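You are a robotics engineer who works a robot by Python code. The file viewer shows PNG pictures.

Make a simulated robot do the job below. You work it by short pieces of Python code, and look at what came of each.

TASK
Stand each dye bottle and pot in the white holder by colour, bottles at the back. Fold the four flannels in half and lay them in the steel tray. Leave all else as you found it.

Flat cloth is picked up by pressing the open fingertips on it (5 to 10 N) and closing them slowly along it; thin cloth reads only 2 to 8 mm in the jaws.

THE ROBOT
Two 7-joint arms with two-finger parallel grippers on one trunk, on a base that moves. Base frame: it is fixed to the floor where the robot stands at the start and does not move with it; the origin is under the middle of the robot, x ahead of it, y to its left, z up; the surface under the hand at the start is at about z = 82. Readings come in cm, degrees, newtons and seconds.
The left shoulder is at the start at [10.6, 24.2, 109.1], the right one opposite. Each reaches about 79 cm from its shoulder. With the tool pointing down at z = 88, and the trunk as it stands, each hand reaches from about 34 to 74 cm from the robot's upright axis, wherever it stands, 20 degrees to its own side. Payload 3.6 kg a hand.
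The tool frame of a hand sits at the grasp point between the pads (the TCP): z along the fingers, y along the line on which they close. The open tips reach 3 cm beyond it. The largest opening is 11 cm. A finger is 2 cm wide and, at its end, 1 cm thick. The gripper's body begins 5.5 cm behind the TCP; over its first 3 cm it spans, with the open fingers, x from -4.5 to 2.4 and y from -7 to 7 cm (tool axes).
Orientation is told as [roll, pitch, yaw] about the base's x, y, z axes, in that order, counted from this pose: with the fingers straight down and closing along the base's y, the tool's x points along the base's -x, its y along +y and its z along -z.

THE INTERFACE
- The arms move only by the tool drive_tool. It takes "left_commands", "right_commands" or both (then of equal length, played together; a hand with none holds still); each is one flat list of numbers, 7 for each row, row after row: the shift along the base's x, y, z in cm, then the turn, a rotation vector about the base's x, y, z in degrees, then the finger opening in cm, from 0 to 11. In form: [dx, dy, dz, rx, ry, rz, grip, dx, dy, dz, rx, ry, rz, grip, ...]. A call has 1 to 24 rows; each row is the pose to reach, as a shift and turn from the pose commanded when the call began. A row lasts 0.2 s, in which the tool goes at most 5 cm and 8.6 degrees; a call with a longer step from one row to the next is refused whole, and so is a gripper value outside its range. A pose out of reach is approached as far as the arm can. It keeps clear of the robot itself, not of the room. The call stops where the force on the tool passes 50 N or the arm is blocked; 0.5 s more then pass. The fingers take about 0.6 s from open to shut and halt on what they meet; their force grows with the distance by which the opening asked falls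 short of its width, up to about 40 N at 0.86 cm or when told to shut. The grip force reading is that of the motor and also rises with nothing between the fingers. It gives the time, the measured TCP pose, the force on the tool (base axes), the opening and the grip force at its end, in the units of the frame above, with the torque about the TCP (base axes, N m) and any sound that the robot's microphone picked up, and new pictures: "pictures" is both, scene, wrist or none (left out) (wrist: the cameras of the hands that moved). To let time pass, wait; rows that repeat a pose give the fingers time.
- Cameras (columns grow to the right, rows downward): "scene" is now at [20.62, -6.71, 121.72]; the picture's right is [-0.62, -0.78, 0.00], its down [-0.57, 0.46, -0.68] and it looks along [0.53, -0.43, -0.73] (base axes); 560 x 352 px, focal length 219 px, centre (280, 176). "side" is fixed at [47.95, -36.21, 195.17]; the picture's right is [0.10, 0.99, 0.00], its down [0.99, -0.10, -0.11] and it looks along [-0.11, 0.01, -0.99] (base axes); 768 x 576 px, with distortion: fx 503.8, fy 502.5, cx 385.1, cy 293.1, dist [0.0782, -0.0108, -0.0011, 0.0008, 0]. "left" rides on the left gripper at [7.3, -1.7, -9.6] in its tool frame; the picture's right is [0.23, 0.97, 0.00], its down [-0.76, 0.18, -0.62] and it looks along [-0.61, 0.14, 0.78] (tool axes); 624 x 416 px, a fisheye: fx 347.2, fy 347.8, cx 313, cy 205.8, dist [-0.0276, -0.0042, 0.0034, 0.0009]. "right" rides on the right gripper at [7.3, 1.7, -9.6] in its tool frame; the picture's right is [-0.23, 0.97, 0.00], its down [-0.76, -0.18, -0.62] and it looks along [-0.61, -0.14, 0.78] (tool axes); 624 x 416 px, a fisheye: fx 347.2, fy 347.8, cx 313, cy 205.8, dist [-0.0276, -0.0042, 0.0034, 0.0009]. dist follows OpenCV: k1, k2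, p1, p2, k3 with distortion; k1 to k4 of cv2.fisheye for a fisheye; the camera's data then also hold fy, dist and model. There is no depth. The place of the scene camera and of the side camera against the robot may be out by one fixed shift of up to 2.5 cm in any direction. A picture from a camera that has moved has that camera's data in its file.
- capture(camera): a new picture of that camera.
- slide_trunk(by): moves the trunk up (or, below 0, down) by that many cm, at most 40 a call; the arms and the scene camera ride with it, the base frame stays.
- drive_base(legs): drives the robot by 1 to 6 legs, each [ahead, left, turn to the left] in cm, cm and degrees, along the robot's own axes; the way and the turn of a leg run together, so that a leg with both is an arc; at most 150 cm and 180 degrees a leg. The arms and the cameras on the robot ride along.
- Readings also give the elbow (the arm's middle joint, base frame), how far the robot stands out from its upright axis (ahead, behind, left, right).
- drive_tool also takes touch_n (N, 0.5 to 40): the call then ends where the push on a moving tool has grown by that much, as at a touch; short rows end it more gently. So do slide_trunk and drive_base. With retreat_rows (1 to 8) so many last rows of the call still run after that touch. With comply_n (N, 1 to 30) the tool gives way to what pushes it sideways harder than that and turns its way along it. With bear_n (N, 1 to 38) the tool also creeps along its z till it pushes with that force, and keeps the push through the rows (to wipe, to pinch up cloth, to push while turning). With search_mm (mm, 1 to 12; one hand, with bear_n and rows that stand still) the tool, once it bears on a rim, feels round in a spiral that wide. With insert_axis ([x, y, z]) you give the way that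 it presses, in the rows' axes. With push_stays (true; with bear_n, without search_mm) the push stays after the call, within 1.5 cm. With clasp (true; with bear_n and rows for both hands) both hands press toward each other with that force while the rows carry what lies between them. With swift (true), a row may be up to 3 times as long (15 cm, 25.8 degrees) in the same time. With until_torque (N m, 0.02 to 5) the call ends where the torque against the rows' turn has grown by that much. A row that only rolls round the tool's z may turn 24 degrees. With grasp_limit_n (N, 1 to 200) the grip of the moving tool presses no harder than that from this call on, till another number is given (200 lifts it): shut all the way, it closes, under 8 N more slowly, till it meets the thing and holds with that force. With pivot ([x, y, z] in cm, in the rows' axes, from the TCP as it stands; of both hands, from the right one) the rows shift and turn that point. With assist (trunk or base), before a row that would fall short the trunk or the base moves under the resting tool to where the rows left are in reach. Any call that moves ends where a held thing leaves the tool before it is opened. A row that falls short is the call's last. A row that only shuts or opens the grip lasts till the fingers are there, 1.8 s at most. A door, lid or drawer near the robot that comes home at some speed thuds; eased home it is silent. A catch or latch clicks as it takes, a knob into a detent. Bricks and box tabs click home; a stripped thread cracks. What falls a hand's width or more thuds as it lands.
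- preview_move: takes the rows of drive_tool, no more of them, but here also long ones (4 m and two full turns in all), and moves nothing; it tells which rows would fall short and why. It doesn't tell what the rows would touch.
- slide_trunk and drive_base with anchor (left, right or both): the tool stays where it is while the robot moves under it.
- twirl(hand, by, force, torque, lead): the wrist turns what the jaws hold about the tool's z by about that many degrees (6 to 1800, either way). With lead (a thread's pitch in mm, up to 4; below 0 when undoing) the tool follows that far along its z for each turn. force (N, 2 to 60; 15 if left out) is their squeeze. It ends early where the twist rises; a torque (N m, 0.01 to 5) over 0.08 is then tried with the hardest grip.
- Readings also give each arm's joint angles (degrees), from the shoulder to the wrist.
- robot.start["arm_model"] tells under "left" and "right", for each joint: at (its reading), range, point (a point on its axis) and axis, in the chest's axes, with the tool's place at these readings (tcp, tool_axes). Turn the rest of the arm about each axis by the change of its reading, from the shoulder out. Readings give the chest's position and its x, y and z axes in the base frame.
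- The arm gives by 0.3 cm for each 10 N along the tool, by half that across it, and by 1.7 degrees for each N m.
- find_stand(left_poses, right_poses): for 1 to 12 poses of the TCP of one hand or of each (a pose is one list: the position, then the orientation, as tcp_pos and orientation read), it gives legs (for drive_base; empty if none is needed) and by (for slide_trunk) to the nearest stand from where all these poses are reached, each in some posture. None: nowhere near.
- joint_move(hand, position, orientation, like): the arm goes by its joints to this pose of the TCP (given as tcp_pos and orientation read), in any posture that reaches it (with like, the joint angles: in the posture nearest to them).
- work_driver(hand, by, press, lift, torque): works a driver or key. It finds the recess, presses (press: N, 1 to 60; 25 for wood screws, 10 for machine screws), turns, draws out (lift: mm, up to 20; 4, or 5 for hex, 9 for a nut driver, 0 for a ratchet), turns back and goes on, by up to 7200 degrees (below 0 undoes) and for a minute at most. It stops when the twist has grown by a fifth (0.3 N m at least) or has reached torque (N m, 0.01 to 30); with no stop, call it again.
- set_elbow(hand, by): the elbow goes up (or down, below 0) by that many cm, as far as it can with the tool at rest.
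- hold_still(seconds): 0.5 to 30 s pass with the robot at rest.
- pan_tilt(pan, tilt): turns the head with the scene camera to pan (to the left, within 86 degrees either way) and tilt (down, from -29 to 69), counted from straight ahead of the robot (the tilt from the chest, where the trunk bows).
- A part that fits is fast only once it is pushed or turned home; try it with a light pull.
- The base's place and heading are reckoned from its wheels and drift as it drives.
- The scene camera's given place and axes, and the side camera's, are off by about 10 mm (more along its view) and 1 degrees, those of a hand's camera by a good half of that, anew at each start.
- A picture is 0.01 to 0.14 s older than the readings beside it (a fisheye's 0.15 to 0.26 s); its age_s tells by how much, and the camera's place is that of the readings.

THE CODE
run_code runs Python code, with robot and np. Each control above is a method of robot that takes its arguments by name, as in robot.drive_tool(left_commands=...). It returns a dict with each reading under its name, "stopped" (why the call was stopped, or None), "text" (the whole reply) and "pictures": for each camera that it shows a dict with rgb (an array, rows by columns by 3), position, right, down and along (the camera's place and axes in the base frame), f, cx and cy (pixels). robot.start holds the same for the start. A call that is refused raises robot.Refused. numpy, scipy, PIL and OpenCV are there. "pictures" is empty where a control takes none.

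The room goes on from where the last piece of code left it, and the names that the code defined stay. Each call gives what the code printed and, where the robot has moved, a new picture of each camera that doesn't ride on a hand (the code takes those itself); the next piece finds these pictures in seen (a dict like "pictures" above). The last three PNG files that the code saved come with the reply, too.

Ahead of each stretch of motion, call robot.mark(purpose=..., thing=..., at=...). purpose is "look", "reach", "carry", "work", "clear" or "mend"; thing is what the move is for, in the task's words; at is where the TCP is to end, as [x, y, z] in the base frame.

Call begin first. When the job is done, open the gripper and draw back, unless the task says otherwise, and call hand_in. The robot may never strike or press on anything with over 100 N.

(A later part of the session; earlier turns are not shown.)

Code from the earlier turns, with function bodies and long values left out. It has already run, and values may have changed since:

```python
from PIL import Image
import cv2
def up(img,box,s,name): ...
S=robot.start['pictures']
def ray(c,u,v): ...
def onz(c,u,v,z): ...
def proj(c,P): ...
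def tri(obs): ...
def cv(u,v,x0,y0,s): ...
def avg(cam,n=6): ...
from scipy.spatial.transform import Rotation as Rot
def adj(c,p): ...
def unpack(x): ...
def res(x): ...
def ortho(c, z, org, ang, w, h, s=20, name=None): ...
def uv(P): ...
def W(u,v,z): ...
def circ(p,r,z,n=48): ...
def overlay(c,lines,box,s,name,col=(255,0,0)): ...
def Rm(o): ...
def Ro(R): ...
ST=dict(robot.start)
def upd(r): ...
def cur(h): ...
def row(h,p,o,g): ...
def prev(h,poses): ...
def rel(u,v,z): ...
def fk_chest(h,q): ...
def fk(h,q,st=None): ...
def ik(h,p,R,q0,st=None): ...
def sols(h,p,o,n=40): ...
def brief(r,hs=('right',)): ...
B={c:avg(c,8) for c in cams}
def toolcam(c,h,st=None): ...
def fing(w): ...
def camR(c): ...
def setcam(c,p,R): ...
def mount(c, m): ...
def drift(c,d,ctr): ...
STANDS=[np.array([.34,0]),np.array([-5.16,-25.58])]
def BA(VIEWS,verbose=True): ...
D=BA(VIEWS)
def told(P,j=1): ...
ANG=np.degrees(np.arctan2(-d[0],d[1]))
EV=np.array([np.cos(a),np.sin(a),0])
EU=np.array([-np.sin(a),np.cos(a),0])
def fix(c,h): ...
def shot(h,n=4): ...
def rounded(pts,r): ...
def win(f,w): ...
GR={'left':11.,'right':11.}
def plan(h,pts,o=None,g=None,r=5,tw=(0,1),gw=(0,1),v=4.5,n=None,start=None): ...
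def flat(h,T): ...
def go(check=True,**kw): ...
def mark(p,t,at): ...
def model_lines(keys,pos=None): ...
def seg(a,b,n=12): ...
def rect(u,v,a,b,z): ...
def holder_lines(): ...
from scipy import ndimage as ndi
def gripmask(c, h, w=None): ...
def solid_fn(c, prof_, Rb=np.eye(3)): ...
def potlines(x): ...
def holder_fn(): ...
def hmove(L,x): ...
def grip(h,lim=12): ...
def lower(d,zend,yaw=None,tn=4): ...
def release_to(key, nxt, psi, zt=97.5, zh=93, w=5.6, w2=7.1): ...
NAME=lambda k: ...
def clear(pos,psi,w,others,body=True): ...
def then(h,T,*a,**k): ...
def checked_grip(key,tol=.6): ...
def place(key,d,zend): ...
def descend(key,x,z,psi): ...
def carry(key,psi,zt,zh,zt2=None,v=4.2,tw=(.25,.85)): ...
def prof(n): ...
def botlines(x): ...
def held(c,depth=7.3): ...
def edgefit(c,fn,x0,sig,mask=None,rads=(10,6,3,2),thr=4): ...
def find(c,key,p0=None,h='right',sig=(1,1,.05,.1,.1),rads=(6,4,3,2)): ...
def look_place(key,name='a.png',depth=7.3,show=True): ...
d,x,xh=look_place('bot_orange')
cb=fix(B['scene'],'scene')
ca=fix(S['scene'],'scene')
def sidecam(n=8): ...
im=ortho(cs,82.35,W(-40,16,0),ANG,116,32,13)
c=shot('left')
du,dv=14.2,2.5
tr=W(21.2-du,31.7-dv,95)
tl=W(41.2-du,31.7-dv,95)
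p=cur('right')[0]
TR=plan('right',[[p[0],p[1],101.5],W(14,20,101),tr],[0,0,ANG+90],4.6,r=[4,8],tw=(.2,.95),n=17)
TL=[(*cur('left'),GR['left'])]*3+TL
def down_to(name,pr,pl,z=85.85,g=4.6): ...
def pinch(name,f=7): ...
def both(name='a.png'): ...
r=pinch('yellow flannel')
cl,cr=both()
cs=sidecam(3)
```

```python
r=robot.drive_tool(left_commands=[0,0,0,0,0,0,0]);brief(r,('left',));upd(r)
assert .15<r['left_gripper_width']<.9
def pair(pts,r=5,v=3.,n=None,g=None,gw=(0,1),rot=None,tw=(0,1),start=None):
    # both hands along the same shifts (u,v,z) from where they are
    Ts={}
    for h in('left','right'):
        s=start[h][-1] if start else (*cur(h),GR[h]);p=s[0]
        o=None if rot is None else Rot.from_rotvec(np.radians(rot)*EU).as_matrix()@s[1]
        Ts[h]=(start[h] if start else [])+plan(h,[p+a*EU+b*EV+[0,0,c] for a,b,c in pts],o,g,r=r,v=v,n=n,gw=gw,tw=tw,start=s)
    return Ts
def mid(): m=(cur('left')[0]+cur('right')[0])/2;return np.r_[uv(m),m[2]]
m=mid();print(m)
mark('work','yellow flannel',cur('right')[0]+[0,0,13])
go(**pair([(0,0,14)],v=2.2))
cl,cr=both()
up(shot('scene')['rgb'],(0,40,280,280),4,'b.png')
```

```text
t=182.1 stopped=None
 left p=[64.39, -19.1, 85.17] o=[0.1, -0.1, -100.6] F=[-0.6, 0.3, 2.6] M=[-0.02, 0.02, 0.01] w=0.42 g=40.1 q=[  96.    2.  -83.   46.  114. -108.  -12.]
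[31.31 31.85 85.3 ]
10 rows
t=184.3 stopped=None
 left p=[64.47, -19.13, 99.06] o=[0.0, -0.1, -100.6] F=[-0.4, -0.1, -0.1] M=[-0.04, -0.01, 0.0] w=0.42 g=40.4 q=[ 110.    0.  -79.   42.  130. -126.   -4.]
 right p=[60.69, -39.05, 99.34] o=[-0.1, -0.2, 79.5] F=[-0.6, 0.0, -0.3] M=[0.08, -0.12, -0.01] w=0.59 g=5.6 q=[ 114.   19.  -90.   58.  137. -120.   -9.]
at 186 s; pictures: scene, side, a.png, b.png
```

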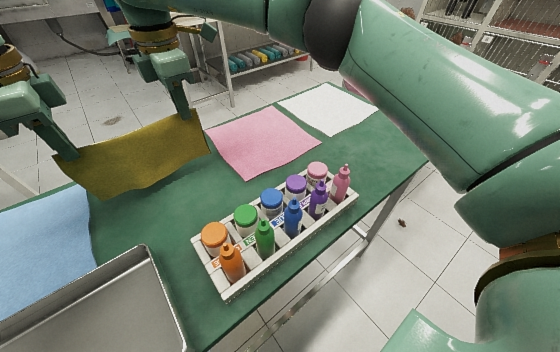

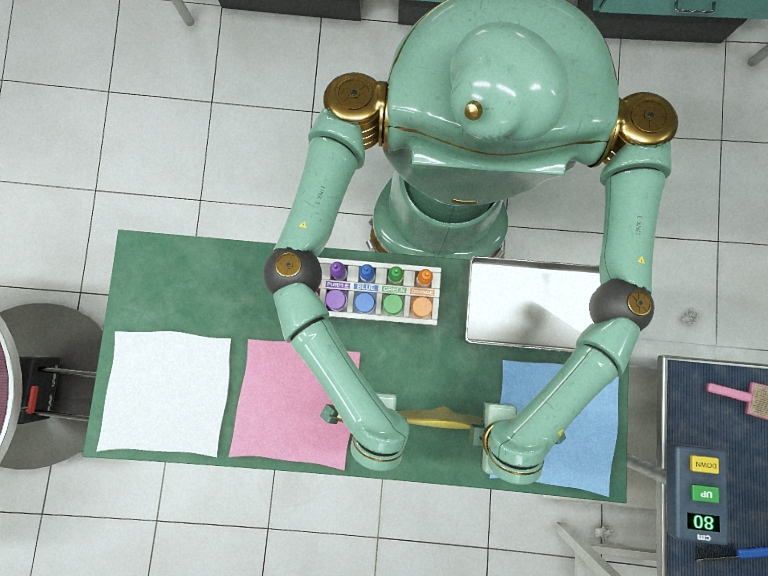

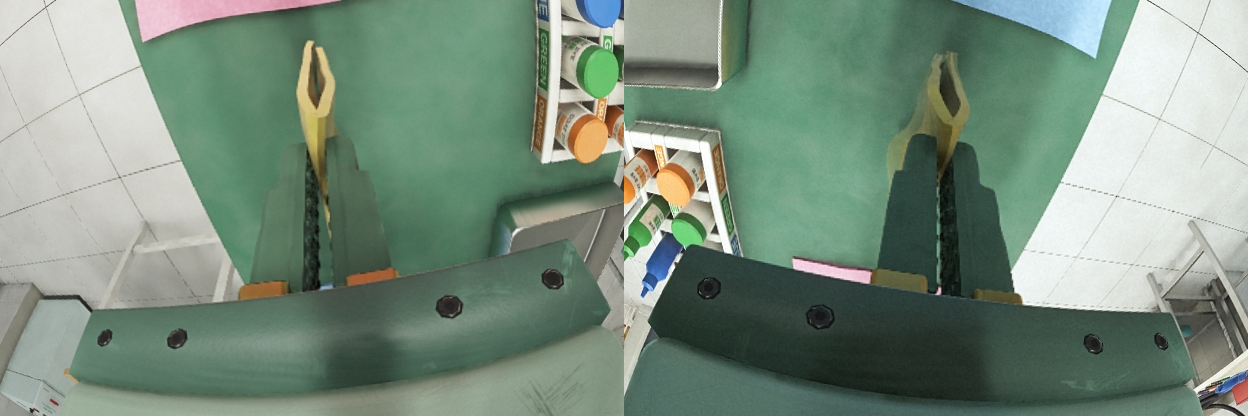

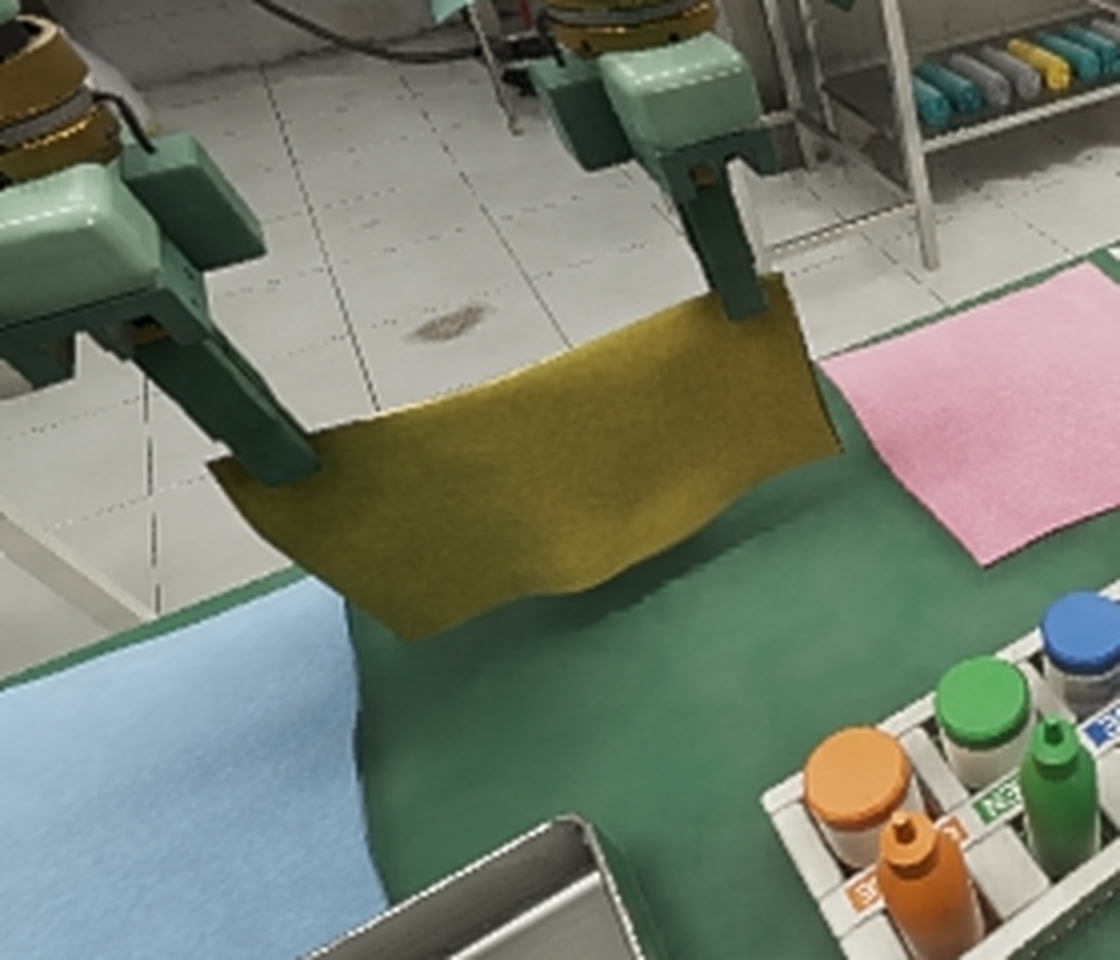

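```python
m=mid();print(m,ST['left_gripper_width'],ST['right_gripper_width'])
def to(m,pts): return [(a-m[0],b-m[1],c-m[2]) for a,b,c in pts]
mark('carry','yellow flannel',W(44.6,3.5,86.8))
go(**pair(to(m,[(50,25,101.8),(54.7,13.6,101.8)]),r=8,v=3.0))
cl,cr=both()
cs=sidecam(3)
ims=[ortho(c,86.25,W(34,-6,0),ANG,42,26,16) for c in(cr,cl,cs,shot('scene'))]
Image.fromarray(np.vstack([np.hstack(ims[:2]),np.hstack(ims[2:])])).save('b.png');print(mid())
```

```text
[31.27 31.91 99.2 ] 0.42 0.59
16 rows
t=189.5 stopped=None
 left p=[50.77, 7.24, 101.7] o=[0.0, -0.3, -100.6] F=[-0.4, -0.5, 0.4] M=[-0.01, -0.02, 0.01] w=0.42 g=39.9 q=[ 116.   60.  -83.  114.  150. -130.   13.]
 right p=[47.01, -12.68, 101.98] o=[-0.4, -0.2, 79.1] F=[-0.4, 0.1, -0.5] M=[0.09, -0.09, 0.0] w=0.59 g=5.5 q=[ 125.   -1.  -93.   82.  146. -109.   28.]
[ 54.7   13.63 101.84]
at 190 s; pictures: scene, side, a.png, b.png
```

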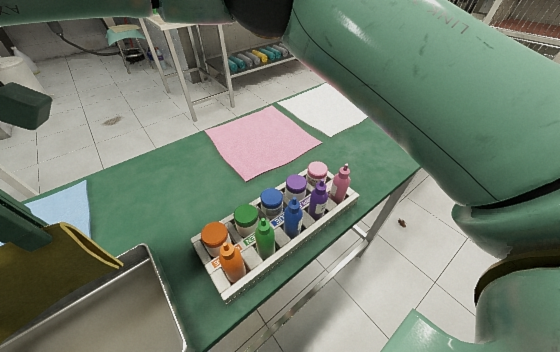

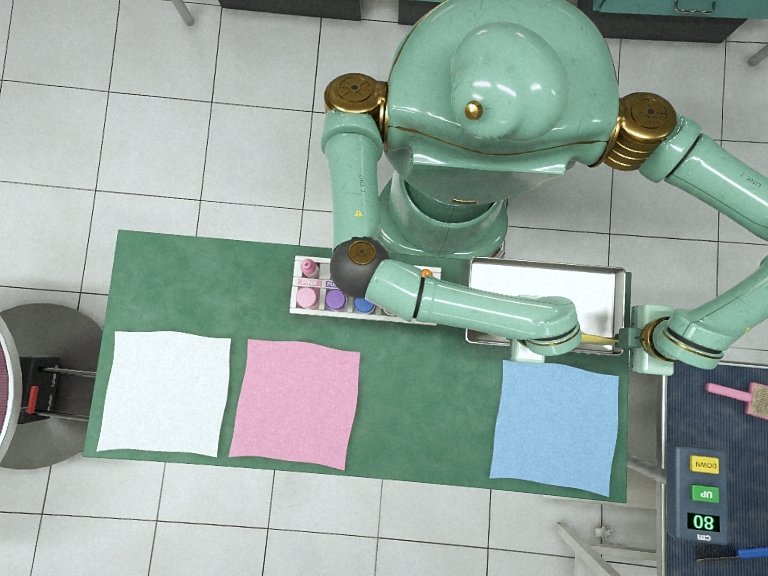

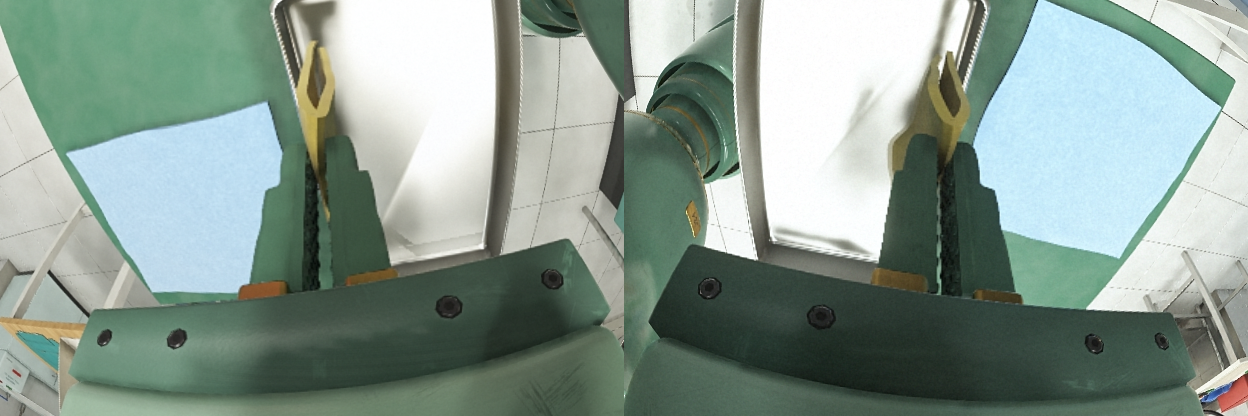

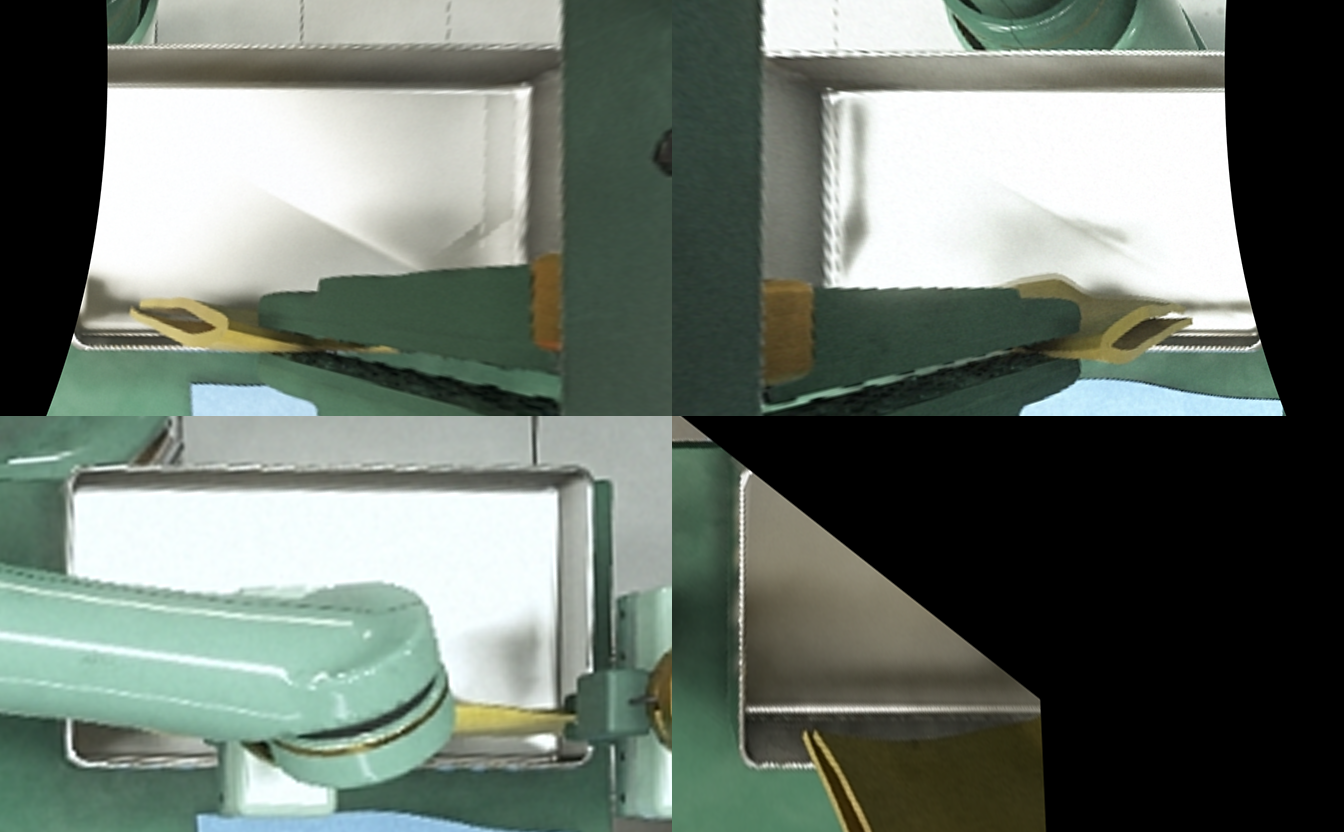

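```python
m=mid()
mark('carry','yellow flannel',W(44.6,3.3,86.8))
go(**pair(to(m,[(54.7,13.4,97.3),(54.7,9.5,92.5),(54.7,5.5,88.2),(54.7,3.3,86.8)]),r=3,v=1.7))
cl,cr=both()
up(shot('scene')['rgb'],(0,150,260,352),4,'b.png')
```

```text
16 rows
t=193.8 stopped=None
 left p=[40.55, 9.19, 86.75] o=[0.0, -0.2, -100.6] F=[-0.2, -0.2, 2.0] M=[-0.03, 0.0, 0.0] w=0.42 g=39.7 q=[  91.   74.  -84.  140.  117. -107.   10.]
 right p=[36.84, -10.75, 86.86] o=[-0.4, 0.0, 79.3] F=[-0.7, 0.1, 0.9] M=[0.09, -0.11, 0.0] w=0.59 g=5.6 q=[ 112.   -3. -102.  106.  121.  -90.   45.]
at 194 s; pictures: scene, side, a.png, b.png
```

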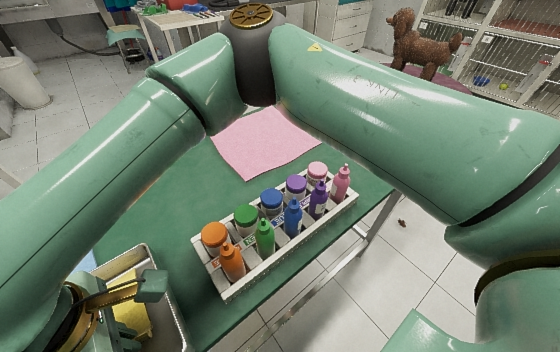

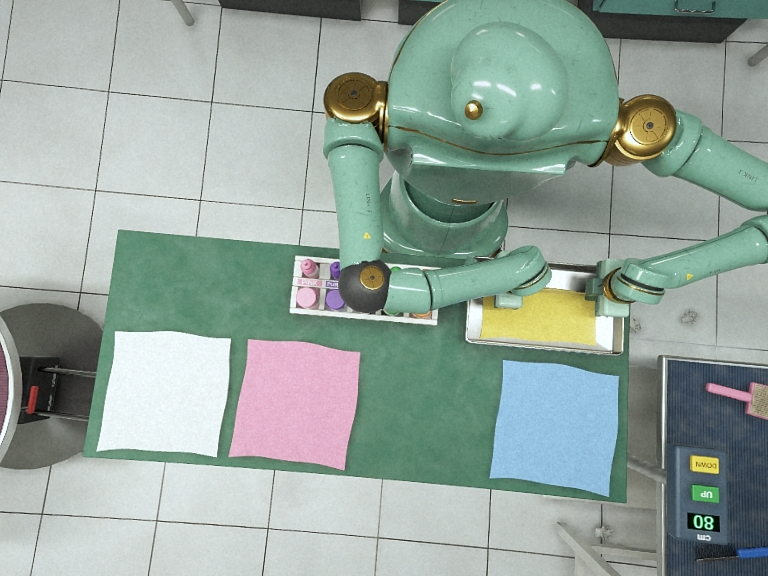

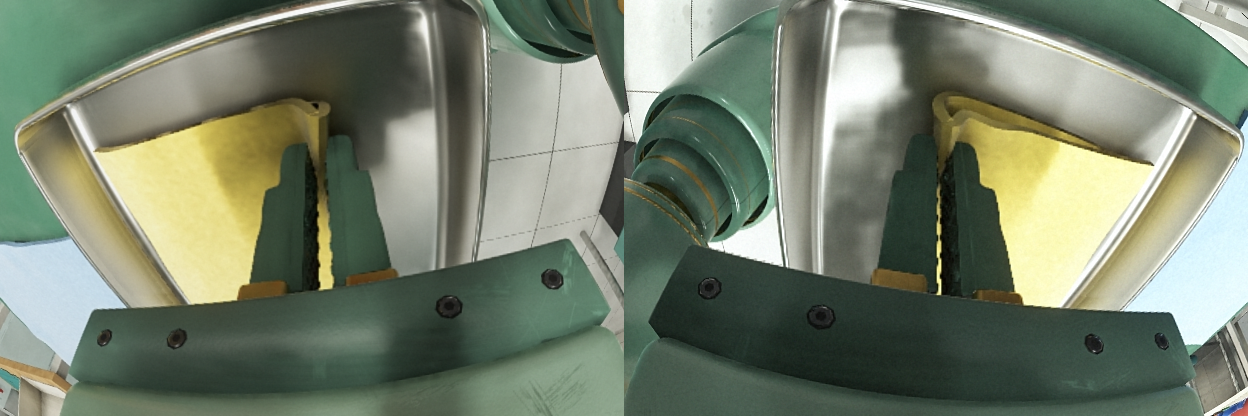

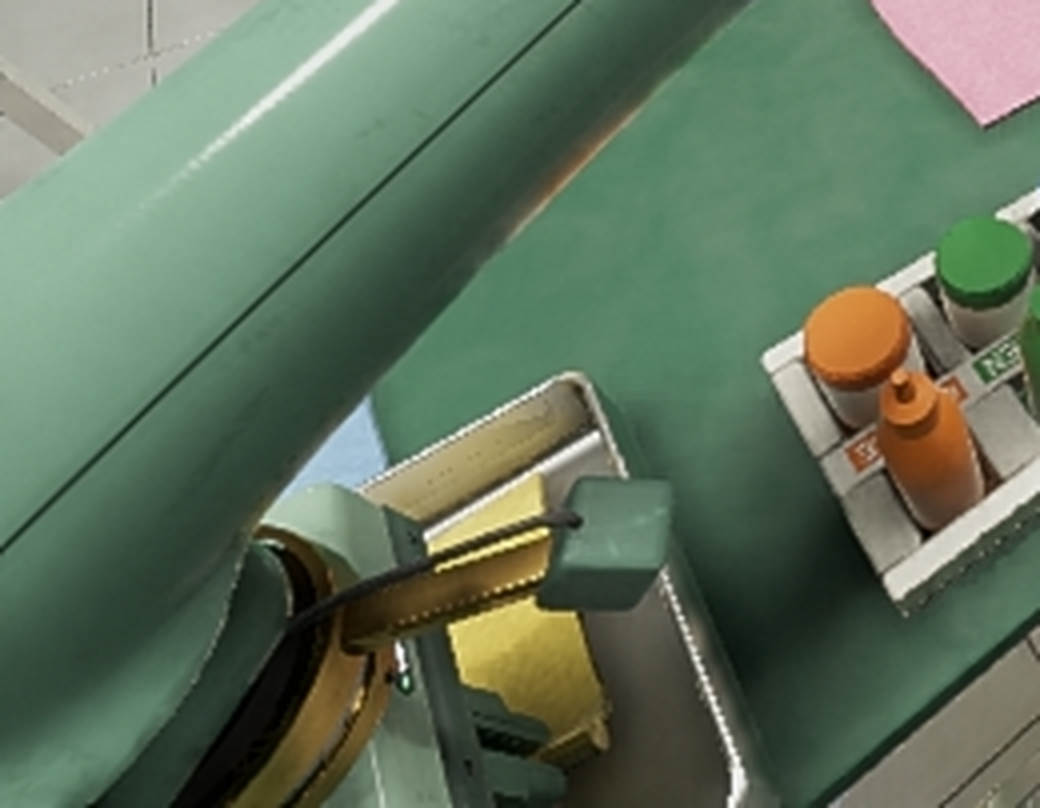

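```python
def rows2(L):
    Ts={}
    for h in('left','right'):
        p,R=cur(h);Ts[h]=[(p+a*EU+b*EV+[0,0,c],R,g) for a,b,c,g in L]
    return Ts
mark('clear','yellow flannel',cur('right')[0]+[0,0,10])
go(**rows2([(0,0,.1,1.6),(0,0,.3,2.6),(0,-.3,.6,2.6),(0,-.9,.9,2.6),(0,-1.5,1.4,2.6),(0,-1.9,2.3,2.6),(0,-1.8,4,2.9),(0,-1,6.3,3.4),(0,.2,8.4,4),(0,1.3,9.7,4.5),(0,1.8,10.2,4.6)]))
cl,cr=both()
cs=sidecam(3)
ims=[ortho(c,83.4,W(34,-6,0),ANG,42,26,16) for c in(cr,cl,cs,shot('scene'))]
Image.fromarray(np.vstack([np.hstack(ims[:2]),np.hstack(ims[2:])])).save('b.png');print(mid())
```

```text
Traceback (most recent call last):
  File "code53", line 8, in <module>
    go(**rows2([(0,0,.1,1.6),(0,0,.3,2.6),(0,-.3,.6,2.6),(0,-.9,.9,2.6),(0,-1.5,1.4,2.6),(0,-1.9,2.3,2.6),(0,-1.8,4,2.9),(0,-1,6.3,3.4),(0,.2,8.4,4),(0,1.3,9.7,4.5),(0,1.8,10.2,4.6)]))
    ~~^^^^^^^^^^^^^^^^^^^^^^^^^^^^^^^^^^^^^^^^^^^^^^^^^^^^^^^^^^^^^^^^^^^^^^^^^^^^^^^^^^^^^^^^^^^^^^^^^^^^^^^^^^^^^^^^^^^^^^^^^^^^^^^^^^^^^^^^^^^^^^^^^^^^^^^^^^^^^^^^^^^^^^^^^^^^^^^^^^
  File "code13", line 42, in go
    if 'every row' not in t: raise Exception(t)
                             ^^^^^^^^^^^^^^^^^^
Exception: left hand would fall short: row 6, 7 (row 6: joint 4 at its end (1 is at the shoulder); short by 0.7 cm and 0.0 degrees; another posture of the arm reaches the last pose; with assist the robot looks for a place from which the rows are in reach)
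at 194 s; pictures: scene, side
```

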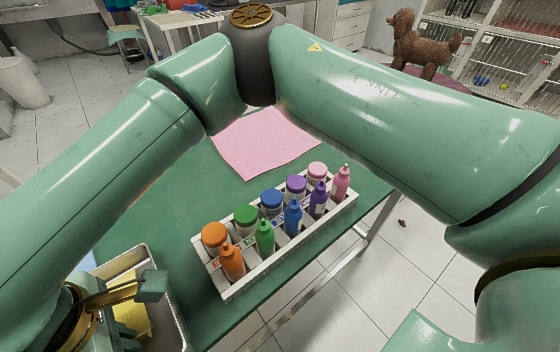

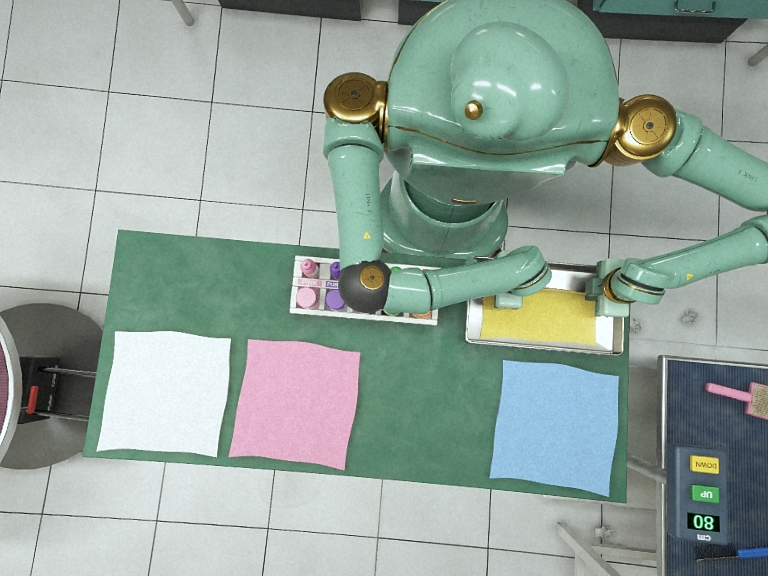

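```python
def rows2(L):
    Ts={}
    for h in('left','right'):
        p,R=cur(h);Ts[h]=[(p+a*EU+b*EV+[0,0,c],Rot.from_rotvec(np.radians(t)*EU).as_matrix()@R,g) for a,b,c,g,t in L]
    return Ts
REL=[(0,0,.1,1.6,0),(0,0,.3,2.6,0),(0,-.2,.6,2.6,1),(0,-.7,.9,2.6,3),(0,-1.2,1.4,2.6,5),(0,-1.6,2.3,2.6,6),(0,-1.5,4,2.9,6),(0,-.7,6.3,3.4,4),(0,.5,8.4,4,2),(0,1.6,9.7,4.5,.5),(0,2.0,10.1,4.6,0)]
mark('clear','yellow flannel',cur('right')[0]+[0,0,10])
go(**rows2(REL))
def tray_view():
    cl,cr=both();cs=sidecam(3)
    ims=[ortho(c,83.4,W(34,-6,0),ANG,42,26,16) for c in(cr,cl,cs,shot('scene'))]
    Image.fromarray(np.vstack([np.hstack(ims[:2]),np.hstack(ims[2:])])).save('b.png');print(mid())
tray_view()
```

```text
11 rows
t=196.5 stopped=None
 left p=[42.56, 8.81, 96.71] o=[0.0, -0.1, -100.7] F=[0.1, 0.4, 0.1] M=[-0.04, 0.01, 0.01] w=4.54 g=0.0 q=[ 108.   71.  -79.  135.  144. -123.   18.]
 right p=[38.84, -11.12, 96.95] o=[-0.2, 0.0, 79.3] F=[-1.0, -0.4, -0.6] M=[0.06, -0.15, 0.0] w=4.52 g=0.1 q=[123.  -1. -94. 101. 138. -98.  40.]
[54.74  5.29 96.83]
at 196 s; pictures: scene, side, a.png, b.png
```

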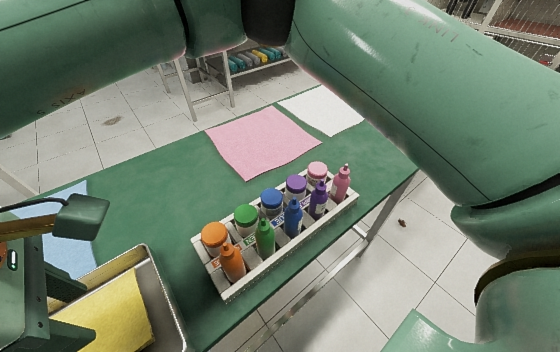

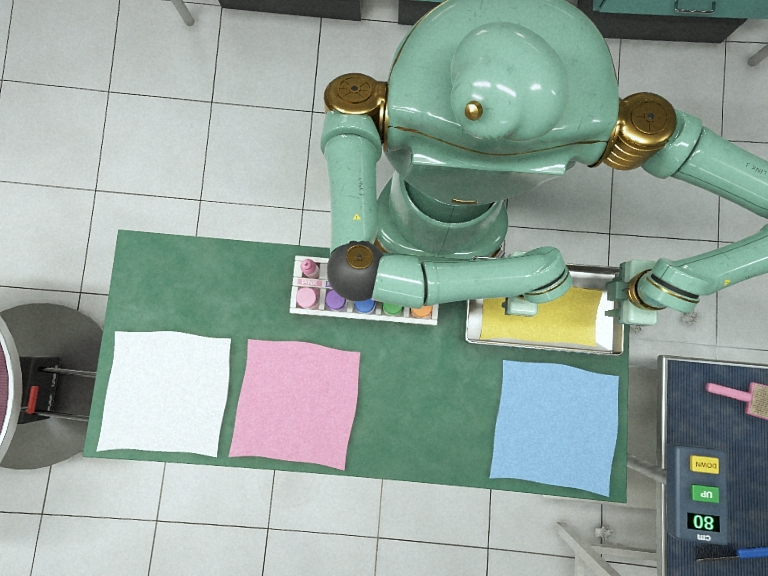

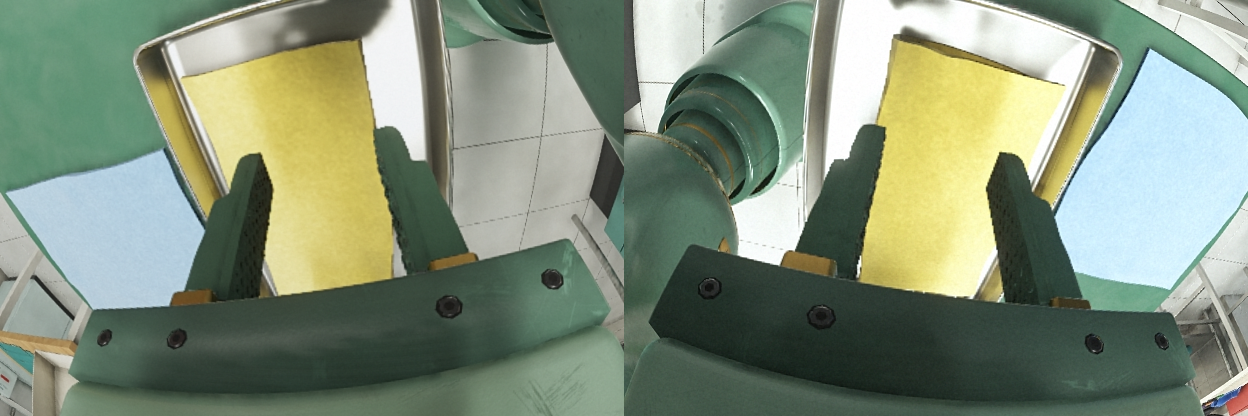

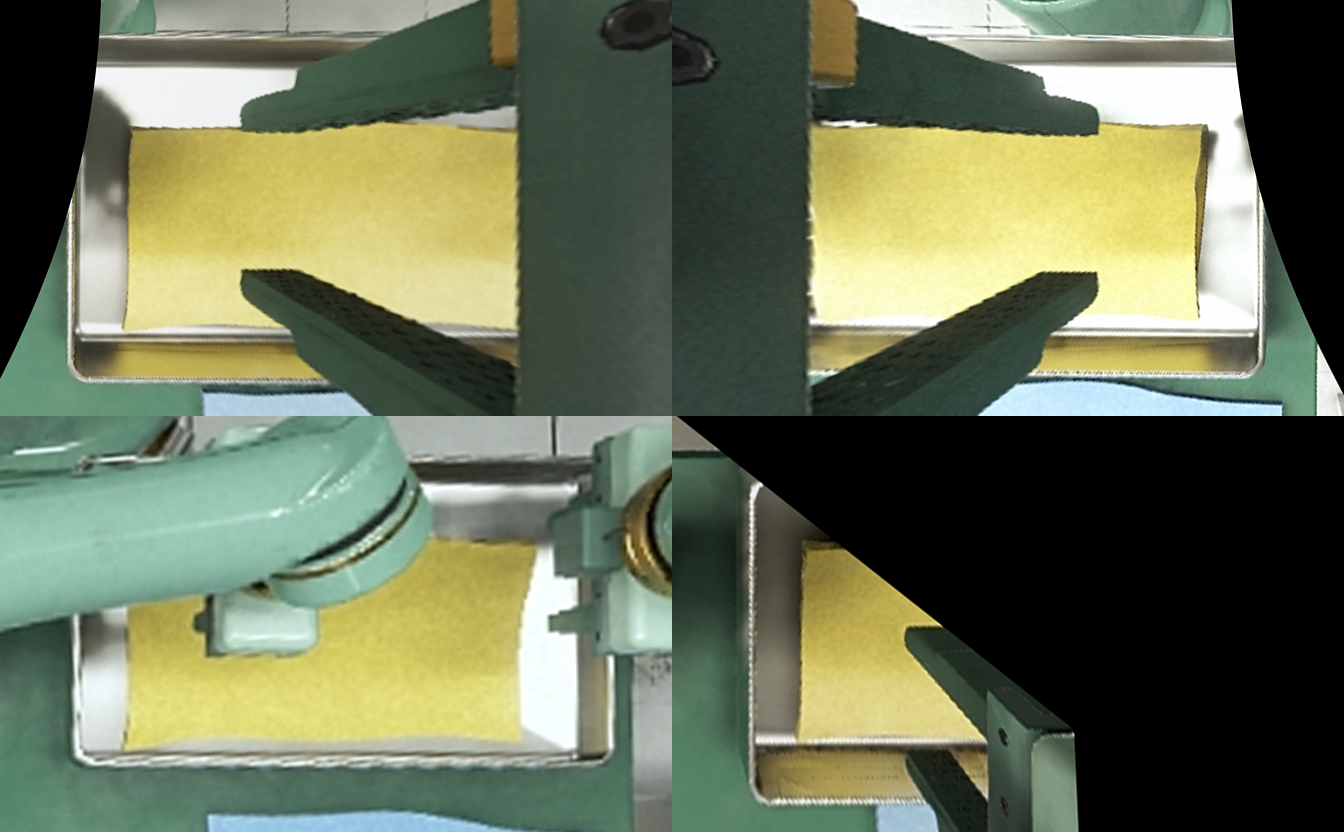

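```python
def robot_uv(): return uv(ST['robot x, y, heading'][:2])
def drive_to(u,v):
    x,y,hd=ST['robot x, y, heading'];d=W(u,v,0)[:2]-[x,y];a=np.radians(hd)
    leg=[float(d@[np.cos(a),np.sin(a)]),float(d@[-np.sin(a),np.cos(a)]),0.];r=robot.drive_base(legs=[leg]);brief(r,('left','right'));print(leg,r['robot x, y, heading'],robot_uv());return r
def two(tr,tl,via=(),yaw=None,g=None,r=8,v=3.5,tw=(0,1),gw=(0,1)):
    # via: list of (right point, left point)
    yaw=ANG if yaw is None else yaw
    mk=lambda n:{'right':plan('right',[a for a,b in via]+[tr],[0,0,yaw+90],g,r=r,v=v,n=n,tw=tw,gw=gw),'left':plan('left',[b for a,b in via]+[tl],[0,0,yaw-90],g,r=r,v=v,n=n,tw=tw,gw=gw)}
    return mk(max(len(T) for T in mk(None).values()))
def corners(c,h,uc,vc=31.8,s=20):
    im=ortho(c,82.4,W(uc-17,vc-16,0),ANG,34,32,s);lab=cv2.cvtColor(im,cv2.COLOR_RGB2LAB).astype(float)
    i0=int((17+(-9 if h=='right' else 9))*s);ref=np.median(lab[7*s:25*s,i0-10:i0+10].reshape(-1,3),0)
    tab=np.median(lab[2:s,12*s:22*s].reshape(-1,3),0) if uc<40 else np.array([120,108,138.])
    wv=np.array([.6,1,1]);m=np.linalg.norm((lab-ref)*wv,axis=2)<np.linalg.norm((lab-tab)*wv,axis=2)
    m=ndi.binary_opening(m,np.ones((3,3)));L,_=ndi.label(m);m=L==L[16*s,int((17+(-10.5 if h=='right' else 10.5))*s)]
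    yy,xx=np.nonzero(m);sg=-1 if h=='right' else 1;out=[]
    for t in(-1,1):
        j=np.argmax(sg*xx+t*yy);out.append([uc-17+xx[j]/s,vc-16+yy[j]/s]);cv2.circle(im,(int(xx[j]),int(yy[j])),6,(255,0,0),1)
    return np.array(out),im
def survey(uc):
    cr=shot('right');cl=shot('left');a,ia=corners(cr,'right',uc);b,ib=corners(cl,'left',uc)
    Image.fromarray(np.hstack([ia,ib])).save('a.png');print('right',a,'left',b,'sides',np.linalg.norm(a[0]-a[1]),np.linalg.norm(b[0]-b[1]),np.linalg.norm(a.mean(0)-b.mean(0)))
    e=b.mean(0)-a.mean(0);e/=np.linalg.norm(e);pr=a.mean(0)+2.45*e-[0,.1];pl=b.mean(0)-2.25*e-[0,.1];print('pinch',pr,pl);return pr,pl
def to_cloth(name,pr,pl,u0,v0=-32.6):
    du=robot_uv()-[u0,v0];yaw=ANG+np.degrees(np.arctan2(-(pl[1]-pr[1]),pl[0]-pr[0]))
    mark('reach',name,W(*pr,85.4))
    go(**two(W(*(pr+du),95),W(*(pl+du),95),yaw=yaw,g=4.6,v=4.2))
    if abs(du).max()>1:drive_to(u0,v0)
to_cloth('pink flannel',np.array([-6.8,31.4]),np.array([13.5,32.3]),7.5)
pr,pl=survey(3)
```

```text
13 rows
t=199.3 stopped=None
 left p=[65.11, -18.05, 95.07] o=[0.1, 0.0, -102.9] F=[-0.1, 0.3, 0.1] M=[-0.05, -0.01, -0.01] w=4.54 g=0.0 q=[ 104.    3.  -78.   45.  124. -123.   -8.]
 right p=[60.52, -37.86, 94.96] o=[0.1, -0.1, 77.0] F=[-0.6, -0.3, 0.1] M=[0.04, -0.1, 0.0] w=4.52 g=0.0 q=[ 110.   19.  -92.   61.  133. -113.   -8.]
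t=201.7 stopped=None
 left p=[59.57, -45.89, 95.05] o=[0.2, 0.0, -102.6] F=[-0.2, -0.1, 0.5] M=[0.01, -0.03, 0.0] w=4.54 g=0.0 q=[ 104.    3.  -78.   46.  124. -123.   -8.]
 right p=[55.07, -65.73, 95.0] o=[0.0, -0.1, 77.2] F=[-0.7, -0.4, -0.3] M=[0.05, -0.1, 0.0] w=4.52 g=0.1 q=[ 110.   19.  -92.   61.  133. -113.   -8.]
[-0.3356458233132974, -29.1278396282698, 0.0] [-5.41, -40.05, -10.3] [  8.07 -32.93]
right [[-8.55 18.95]
 [-9.85 43.95]] left [[16.45 19.9 ]
 [15.4  44.55]] sides 25.033777182039472 24.672352948188788 25.136949894527778
pinch [-6.75 31.43] [13.68 32.06]
at 202 s; pictures: scene, side, a.png
```

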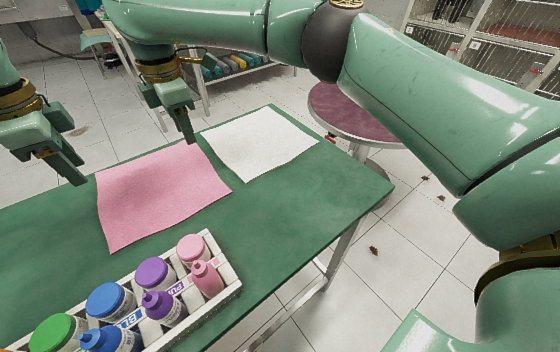

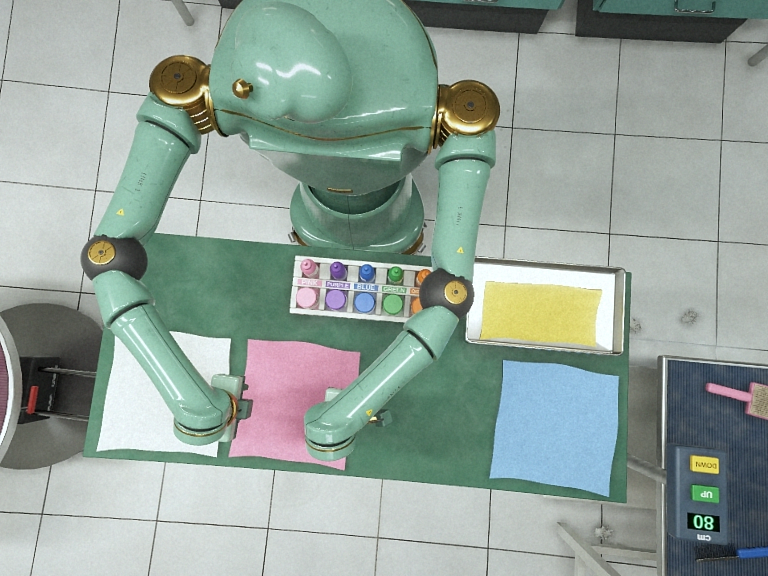

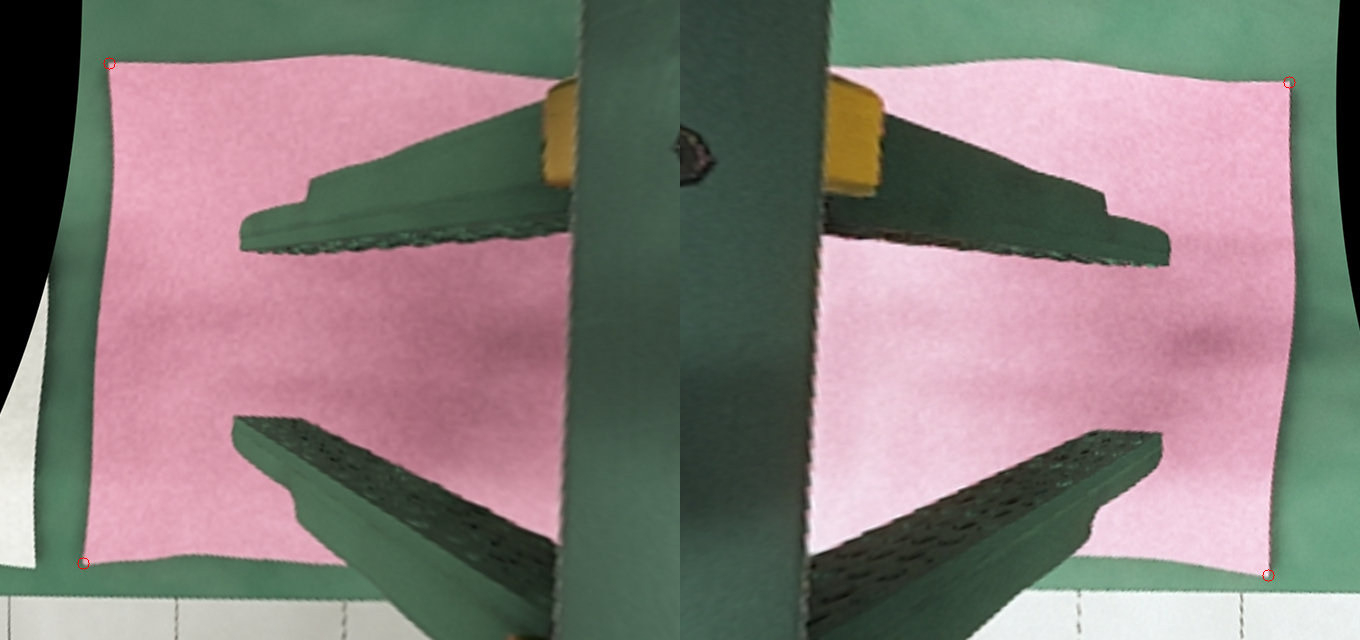

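```python
def pinch(name,f=7):
    mark('work',name,cur('right')[0]-[0,0,.4])
    a={h+'_commands':[x for g in [GR[h]]*2+list(np.linspace(GR[h],1.3,8)[1:])+[0] for x in [0,0,0,0,0,0,float(g)]] for h in('left','right')}
    r=robot.drive_tool(**a,bear_n=f,grasp_limit_n=200);GR['left']=GR['right']=0.;brief(r,('left','right'));return r
down_to('pink flannel',pr,pl,z=85.7)
r=pinch('pink flannel')
cl,cr=both()
cs=sidecam(3);ortho(cs,82.35,W(3-22,12,0),ANG,44,38,20,'b.png');
```

```text
7 rows
t=203.6 stopped=None
 left p=[59.5, -46.38, 85.66] o=[0.1, 0.1, -102.2] F=[-0.3, 0.2, 0.2] M=[-0.02, -0.03, 0.0] w=4.54 g=0.0 q=[  95.    2.  -78.   44.  112. -111.  -14.]
 right p=[55.12, -66.39, 85.65] o=[0.1, 0.0, 77.6] F=[-0.8, -0.5, 0.1] M=[0.09, -0.14, 0.0] w=4.52 g=0.0 q=[ 100.   20.  -92.   61.  121. -103.  -14.]
t=210.8 stopped=None
 left p=[59.48, -46.38, 85.13] o=[0.1, -0.2, -102.2] F=[-1.8, 1.1, 8.0] M=[0.02, 0.05, 0.0] w=0.56 g=8.9 q=[  94.    1.  -78.   43.  111. -110.  -15.]
 right p=[55.08, -66.28, 85.41] o=[-0.1, 0.1, 77.9] F=[1.3, -0.2, 6.0] M=[0.1, -0.17, -0.02] w=0.42 g=40.0 q=[ 100.   20.  -92.   61.  120. -103.  -14.]
at 211 s; pictures: scene, side, a.png, b.png
```

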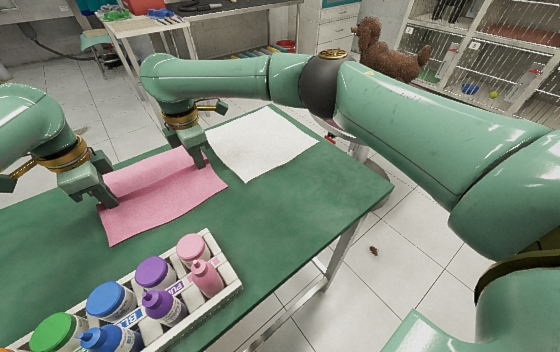

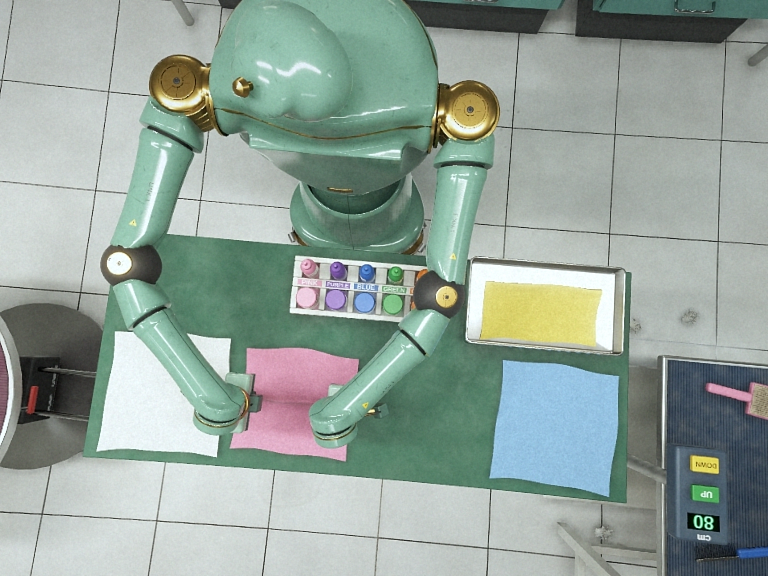

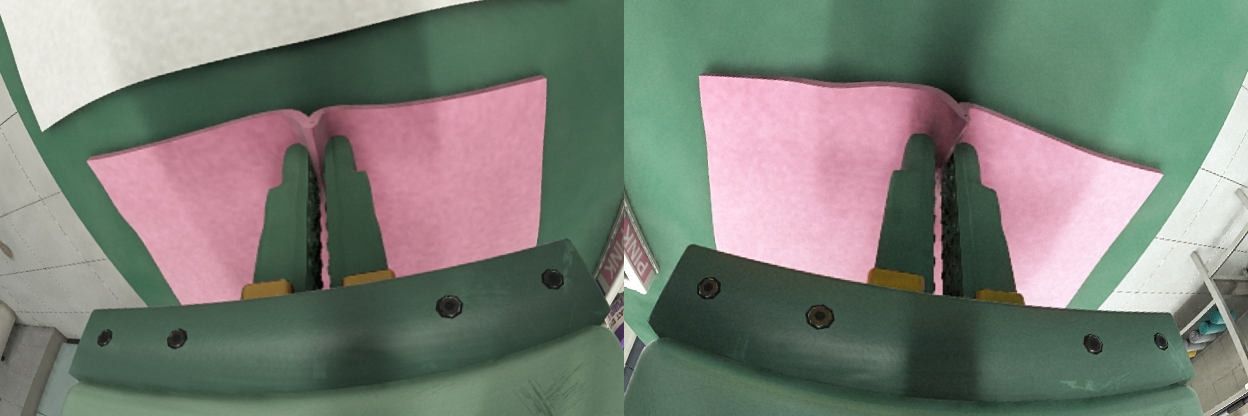

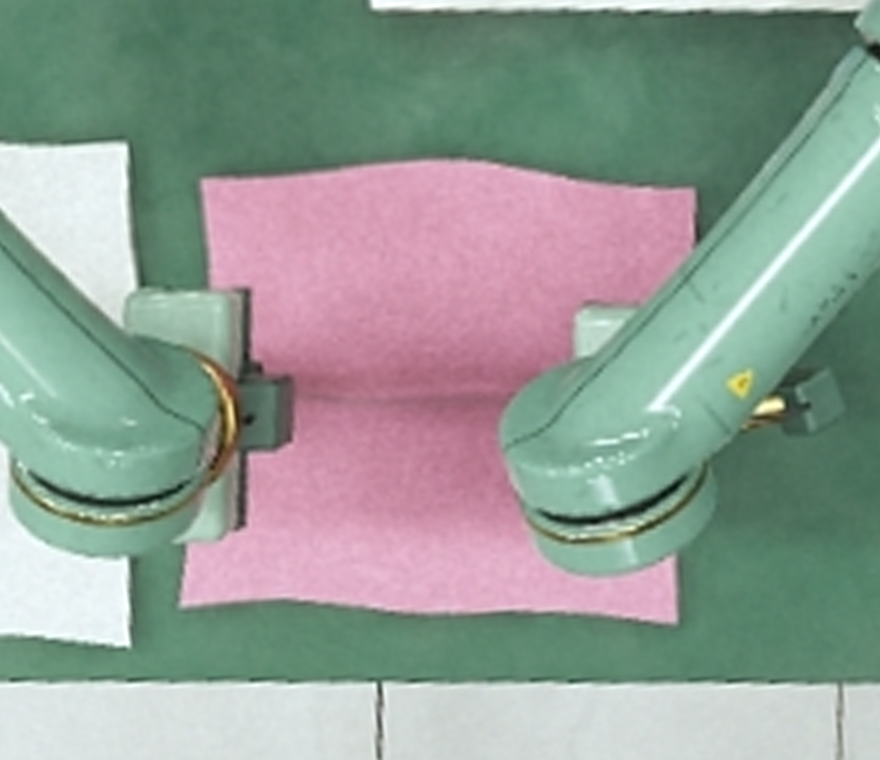

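```python
def span(): return np.linalg.norm((cur('left')[0]-cur('right')[0])[:2])
def ends(u,v,z,s,dz=.12): return W(u-s/2,v,z+dz),W(u+s/2,v,z-dz)
def lift(name,sp,dv=-3):
    m=mid();mark('work',name,W(m[0]-sp/2,m[1]+dv,101.8))
    a,b=cur('right')[0],cur('left')[0]
    go(**two(*ends(m[0],m[1]+dv,101.8,sp),via=[(a+[0,0,13],b+[0,0,13])],r=3,v=2.4,tw=(.6,1)))
    assert .15<ST['left_gripper_width']<.9 and .15<ST['right_gripper_width']<.9
def over_tray(name,sp,v=13.2):
    m=mid();mark('carry',name,W(54.7-sp/2,2.8,87.8))
    via=[ends(51,23,102,sp)] if m[0]<48 else []
    go(**two(*ends(54.7,v,102,sp),via=via,v=3.0))
sp=span();print(sp)
lift('pink flannel',sp)
mark('carry','pink flannel',W(44.5,2.8,87.8))
drive_to(40,-33.6)
over_tray('pink flannel',sp)
def tray_view(z=83.4):
    cl,cr=both();cs=sidecam(3)
    ims=[ortho(c,z,W(34,-6,0),ANG,42,26,16) for c in(cr,cl,cs,shot('scene'))]
    Image.fromarray(np.vstack([np.hstack(ims[:2]),np.hstack(ims[2:])])).save('b.png');print(mid())
tray_view(86.25)
```

```text
20.38062805705457
11 rows
t=213.4 stopped=None
 left p=[56.2, -45.76, 101.34] o=[0.1, 0.2, -101.0] F=[0.0, -0.3, 0.0] M=[-0.06, 0.02, -0.01] w=0.54 g=8.1 q=[ 110.    7.  -77.   57.  136. -132.    8.]
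 right p=[52.6, -65.88, 101.53] o=[0.2, -0.4, 79.3] F=[-0.4, 0.3, -0.5] M=[0.07, -0.11, -0.05] w=0.42 g=40.6 q=[ 117.   22.  -90.   67.  142. -122.   -2.]
t=216.0 stopped=None
 left p=[61.52, -15.17, 101.35] o=[0.1, 0.2, -100.9] F=[-0.1, -0.3, 0.0] M=[-0.05, 0.02, -0.01] w=0.54 g=7.9 q=[ 110.    6.  -77.   56.  136. -132.    9.]
 right p=[57.75, -35.21, 101.51] o=[0.1, 0.1, 78.8] F=[-0.7, 0.1, 0.0] M=[0.1, -0.14, -0.03] w=0.42 g=39.5 q=[ 117.   22.  -90.   67.  142. -122.   -2.]
[-0.5373156640887682, 31.93582308443993, 0.0] [-0.16, -8.71, -10.8] [ 39.84 -33.5 ]
13 rows
t=219.1 stopped=None
 left p=[50.33, 7.36, 101.92] o=[0.2, -0.1, -100.5] F=[-0.3, -0.3, 0.2] M=[-0.04, -0.01, -0.01] w=0.54 g=9.1 q=[ 114.   55.  -79.  114.  151. -132.   19.]
 right p=[46.59, -12.66, 102.08] o=[-0.1, 0.0, 79.2] F=[-0.5, 0.1, -0.2] M=[0.08, -0.11, -0.04] w=0.42 g=39.8 q=[ 124.    4.  -92.   86.  146. -110.   28.]
[ 54.69  13.19 102.  ]
at 220 s; pictures: scene, side, a.png, b.png
```

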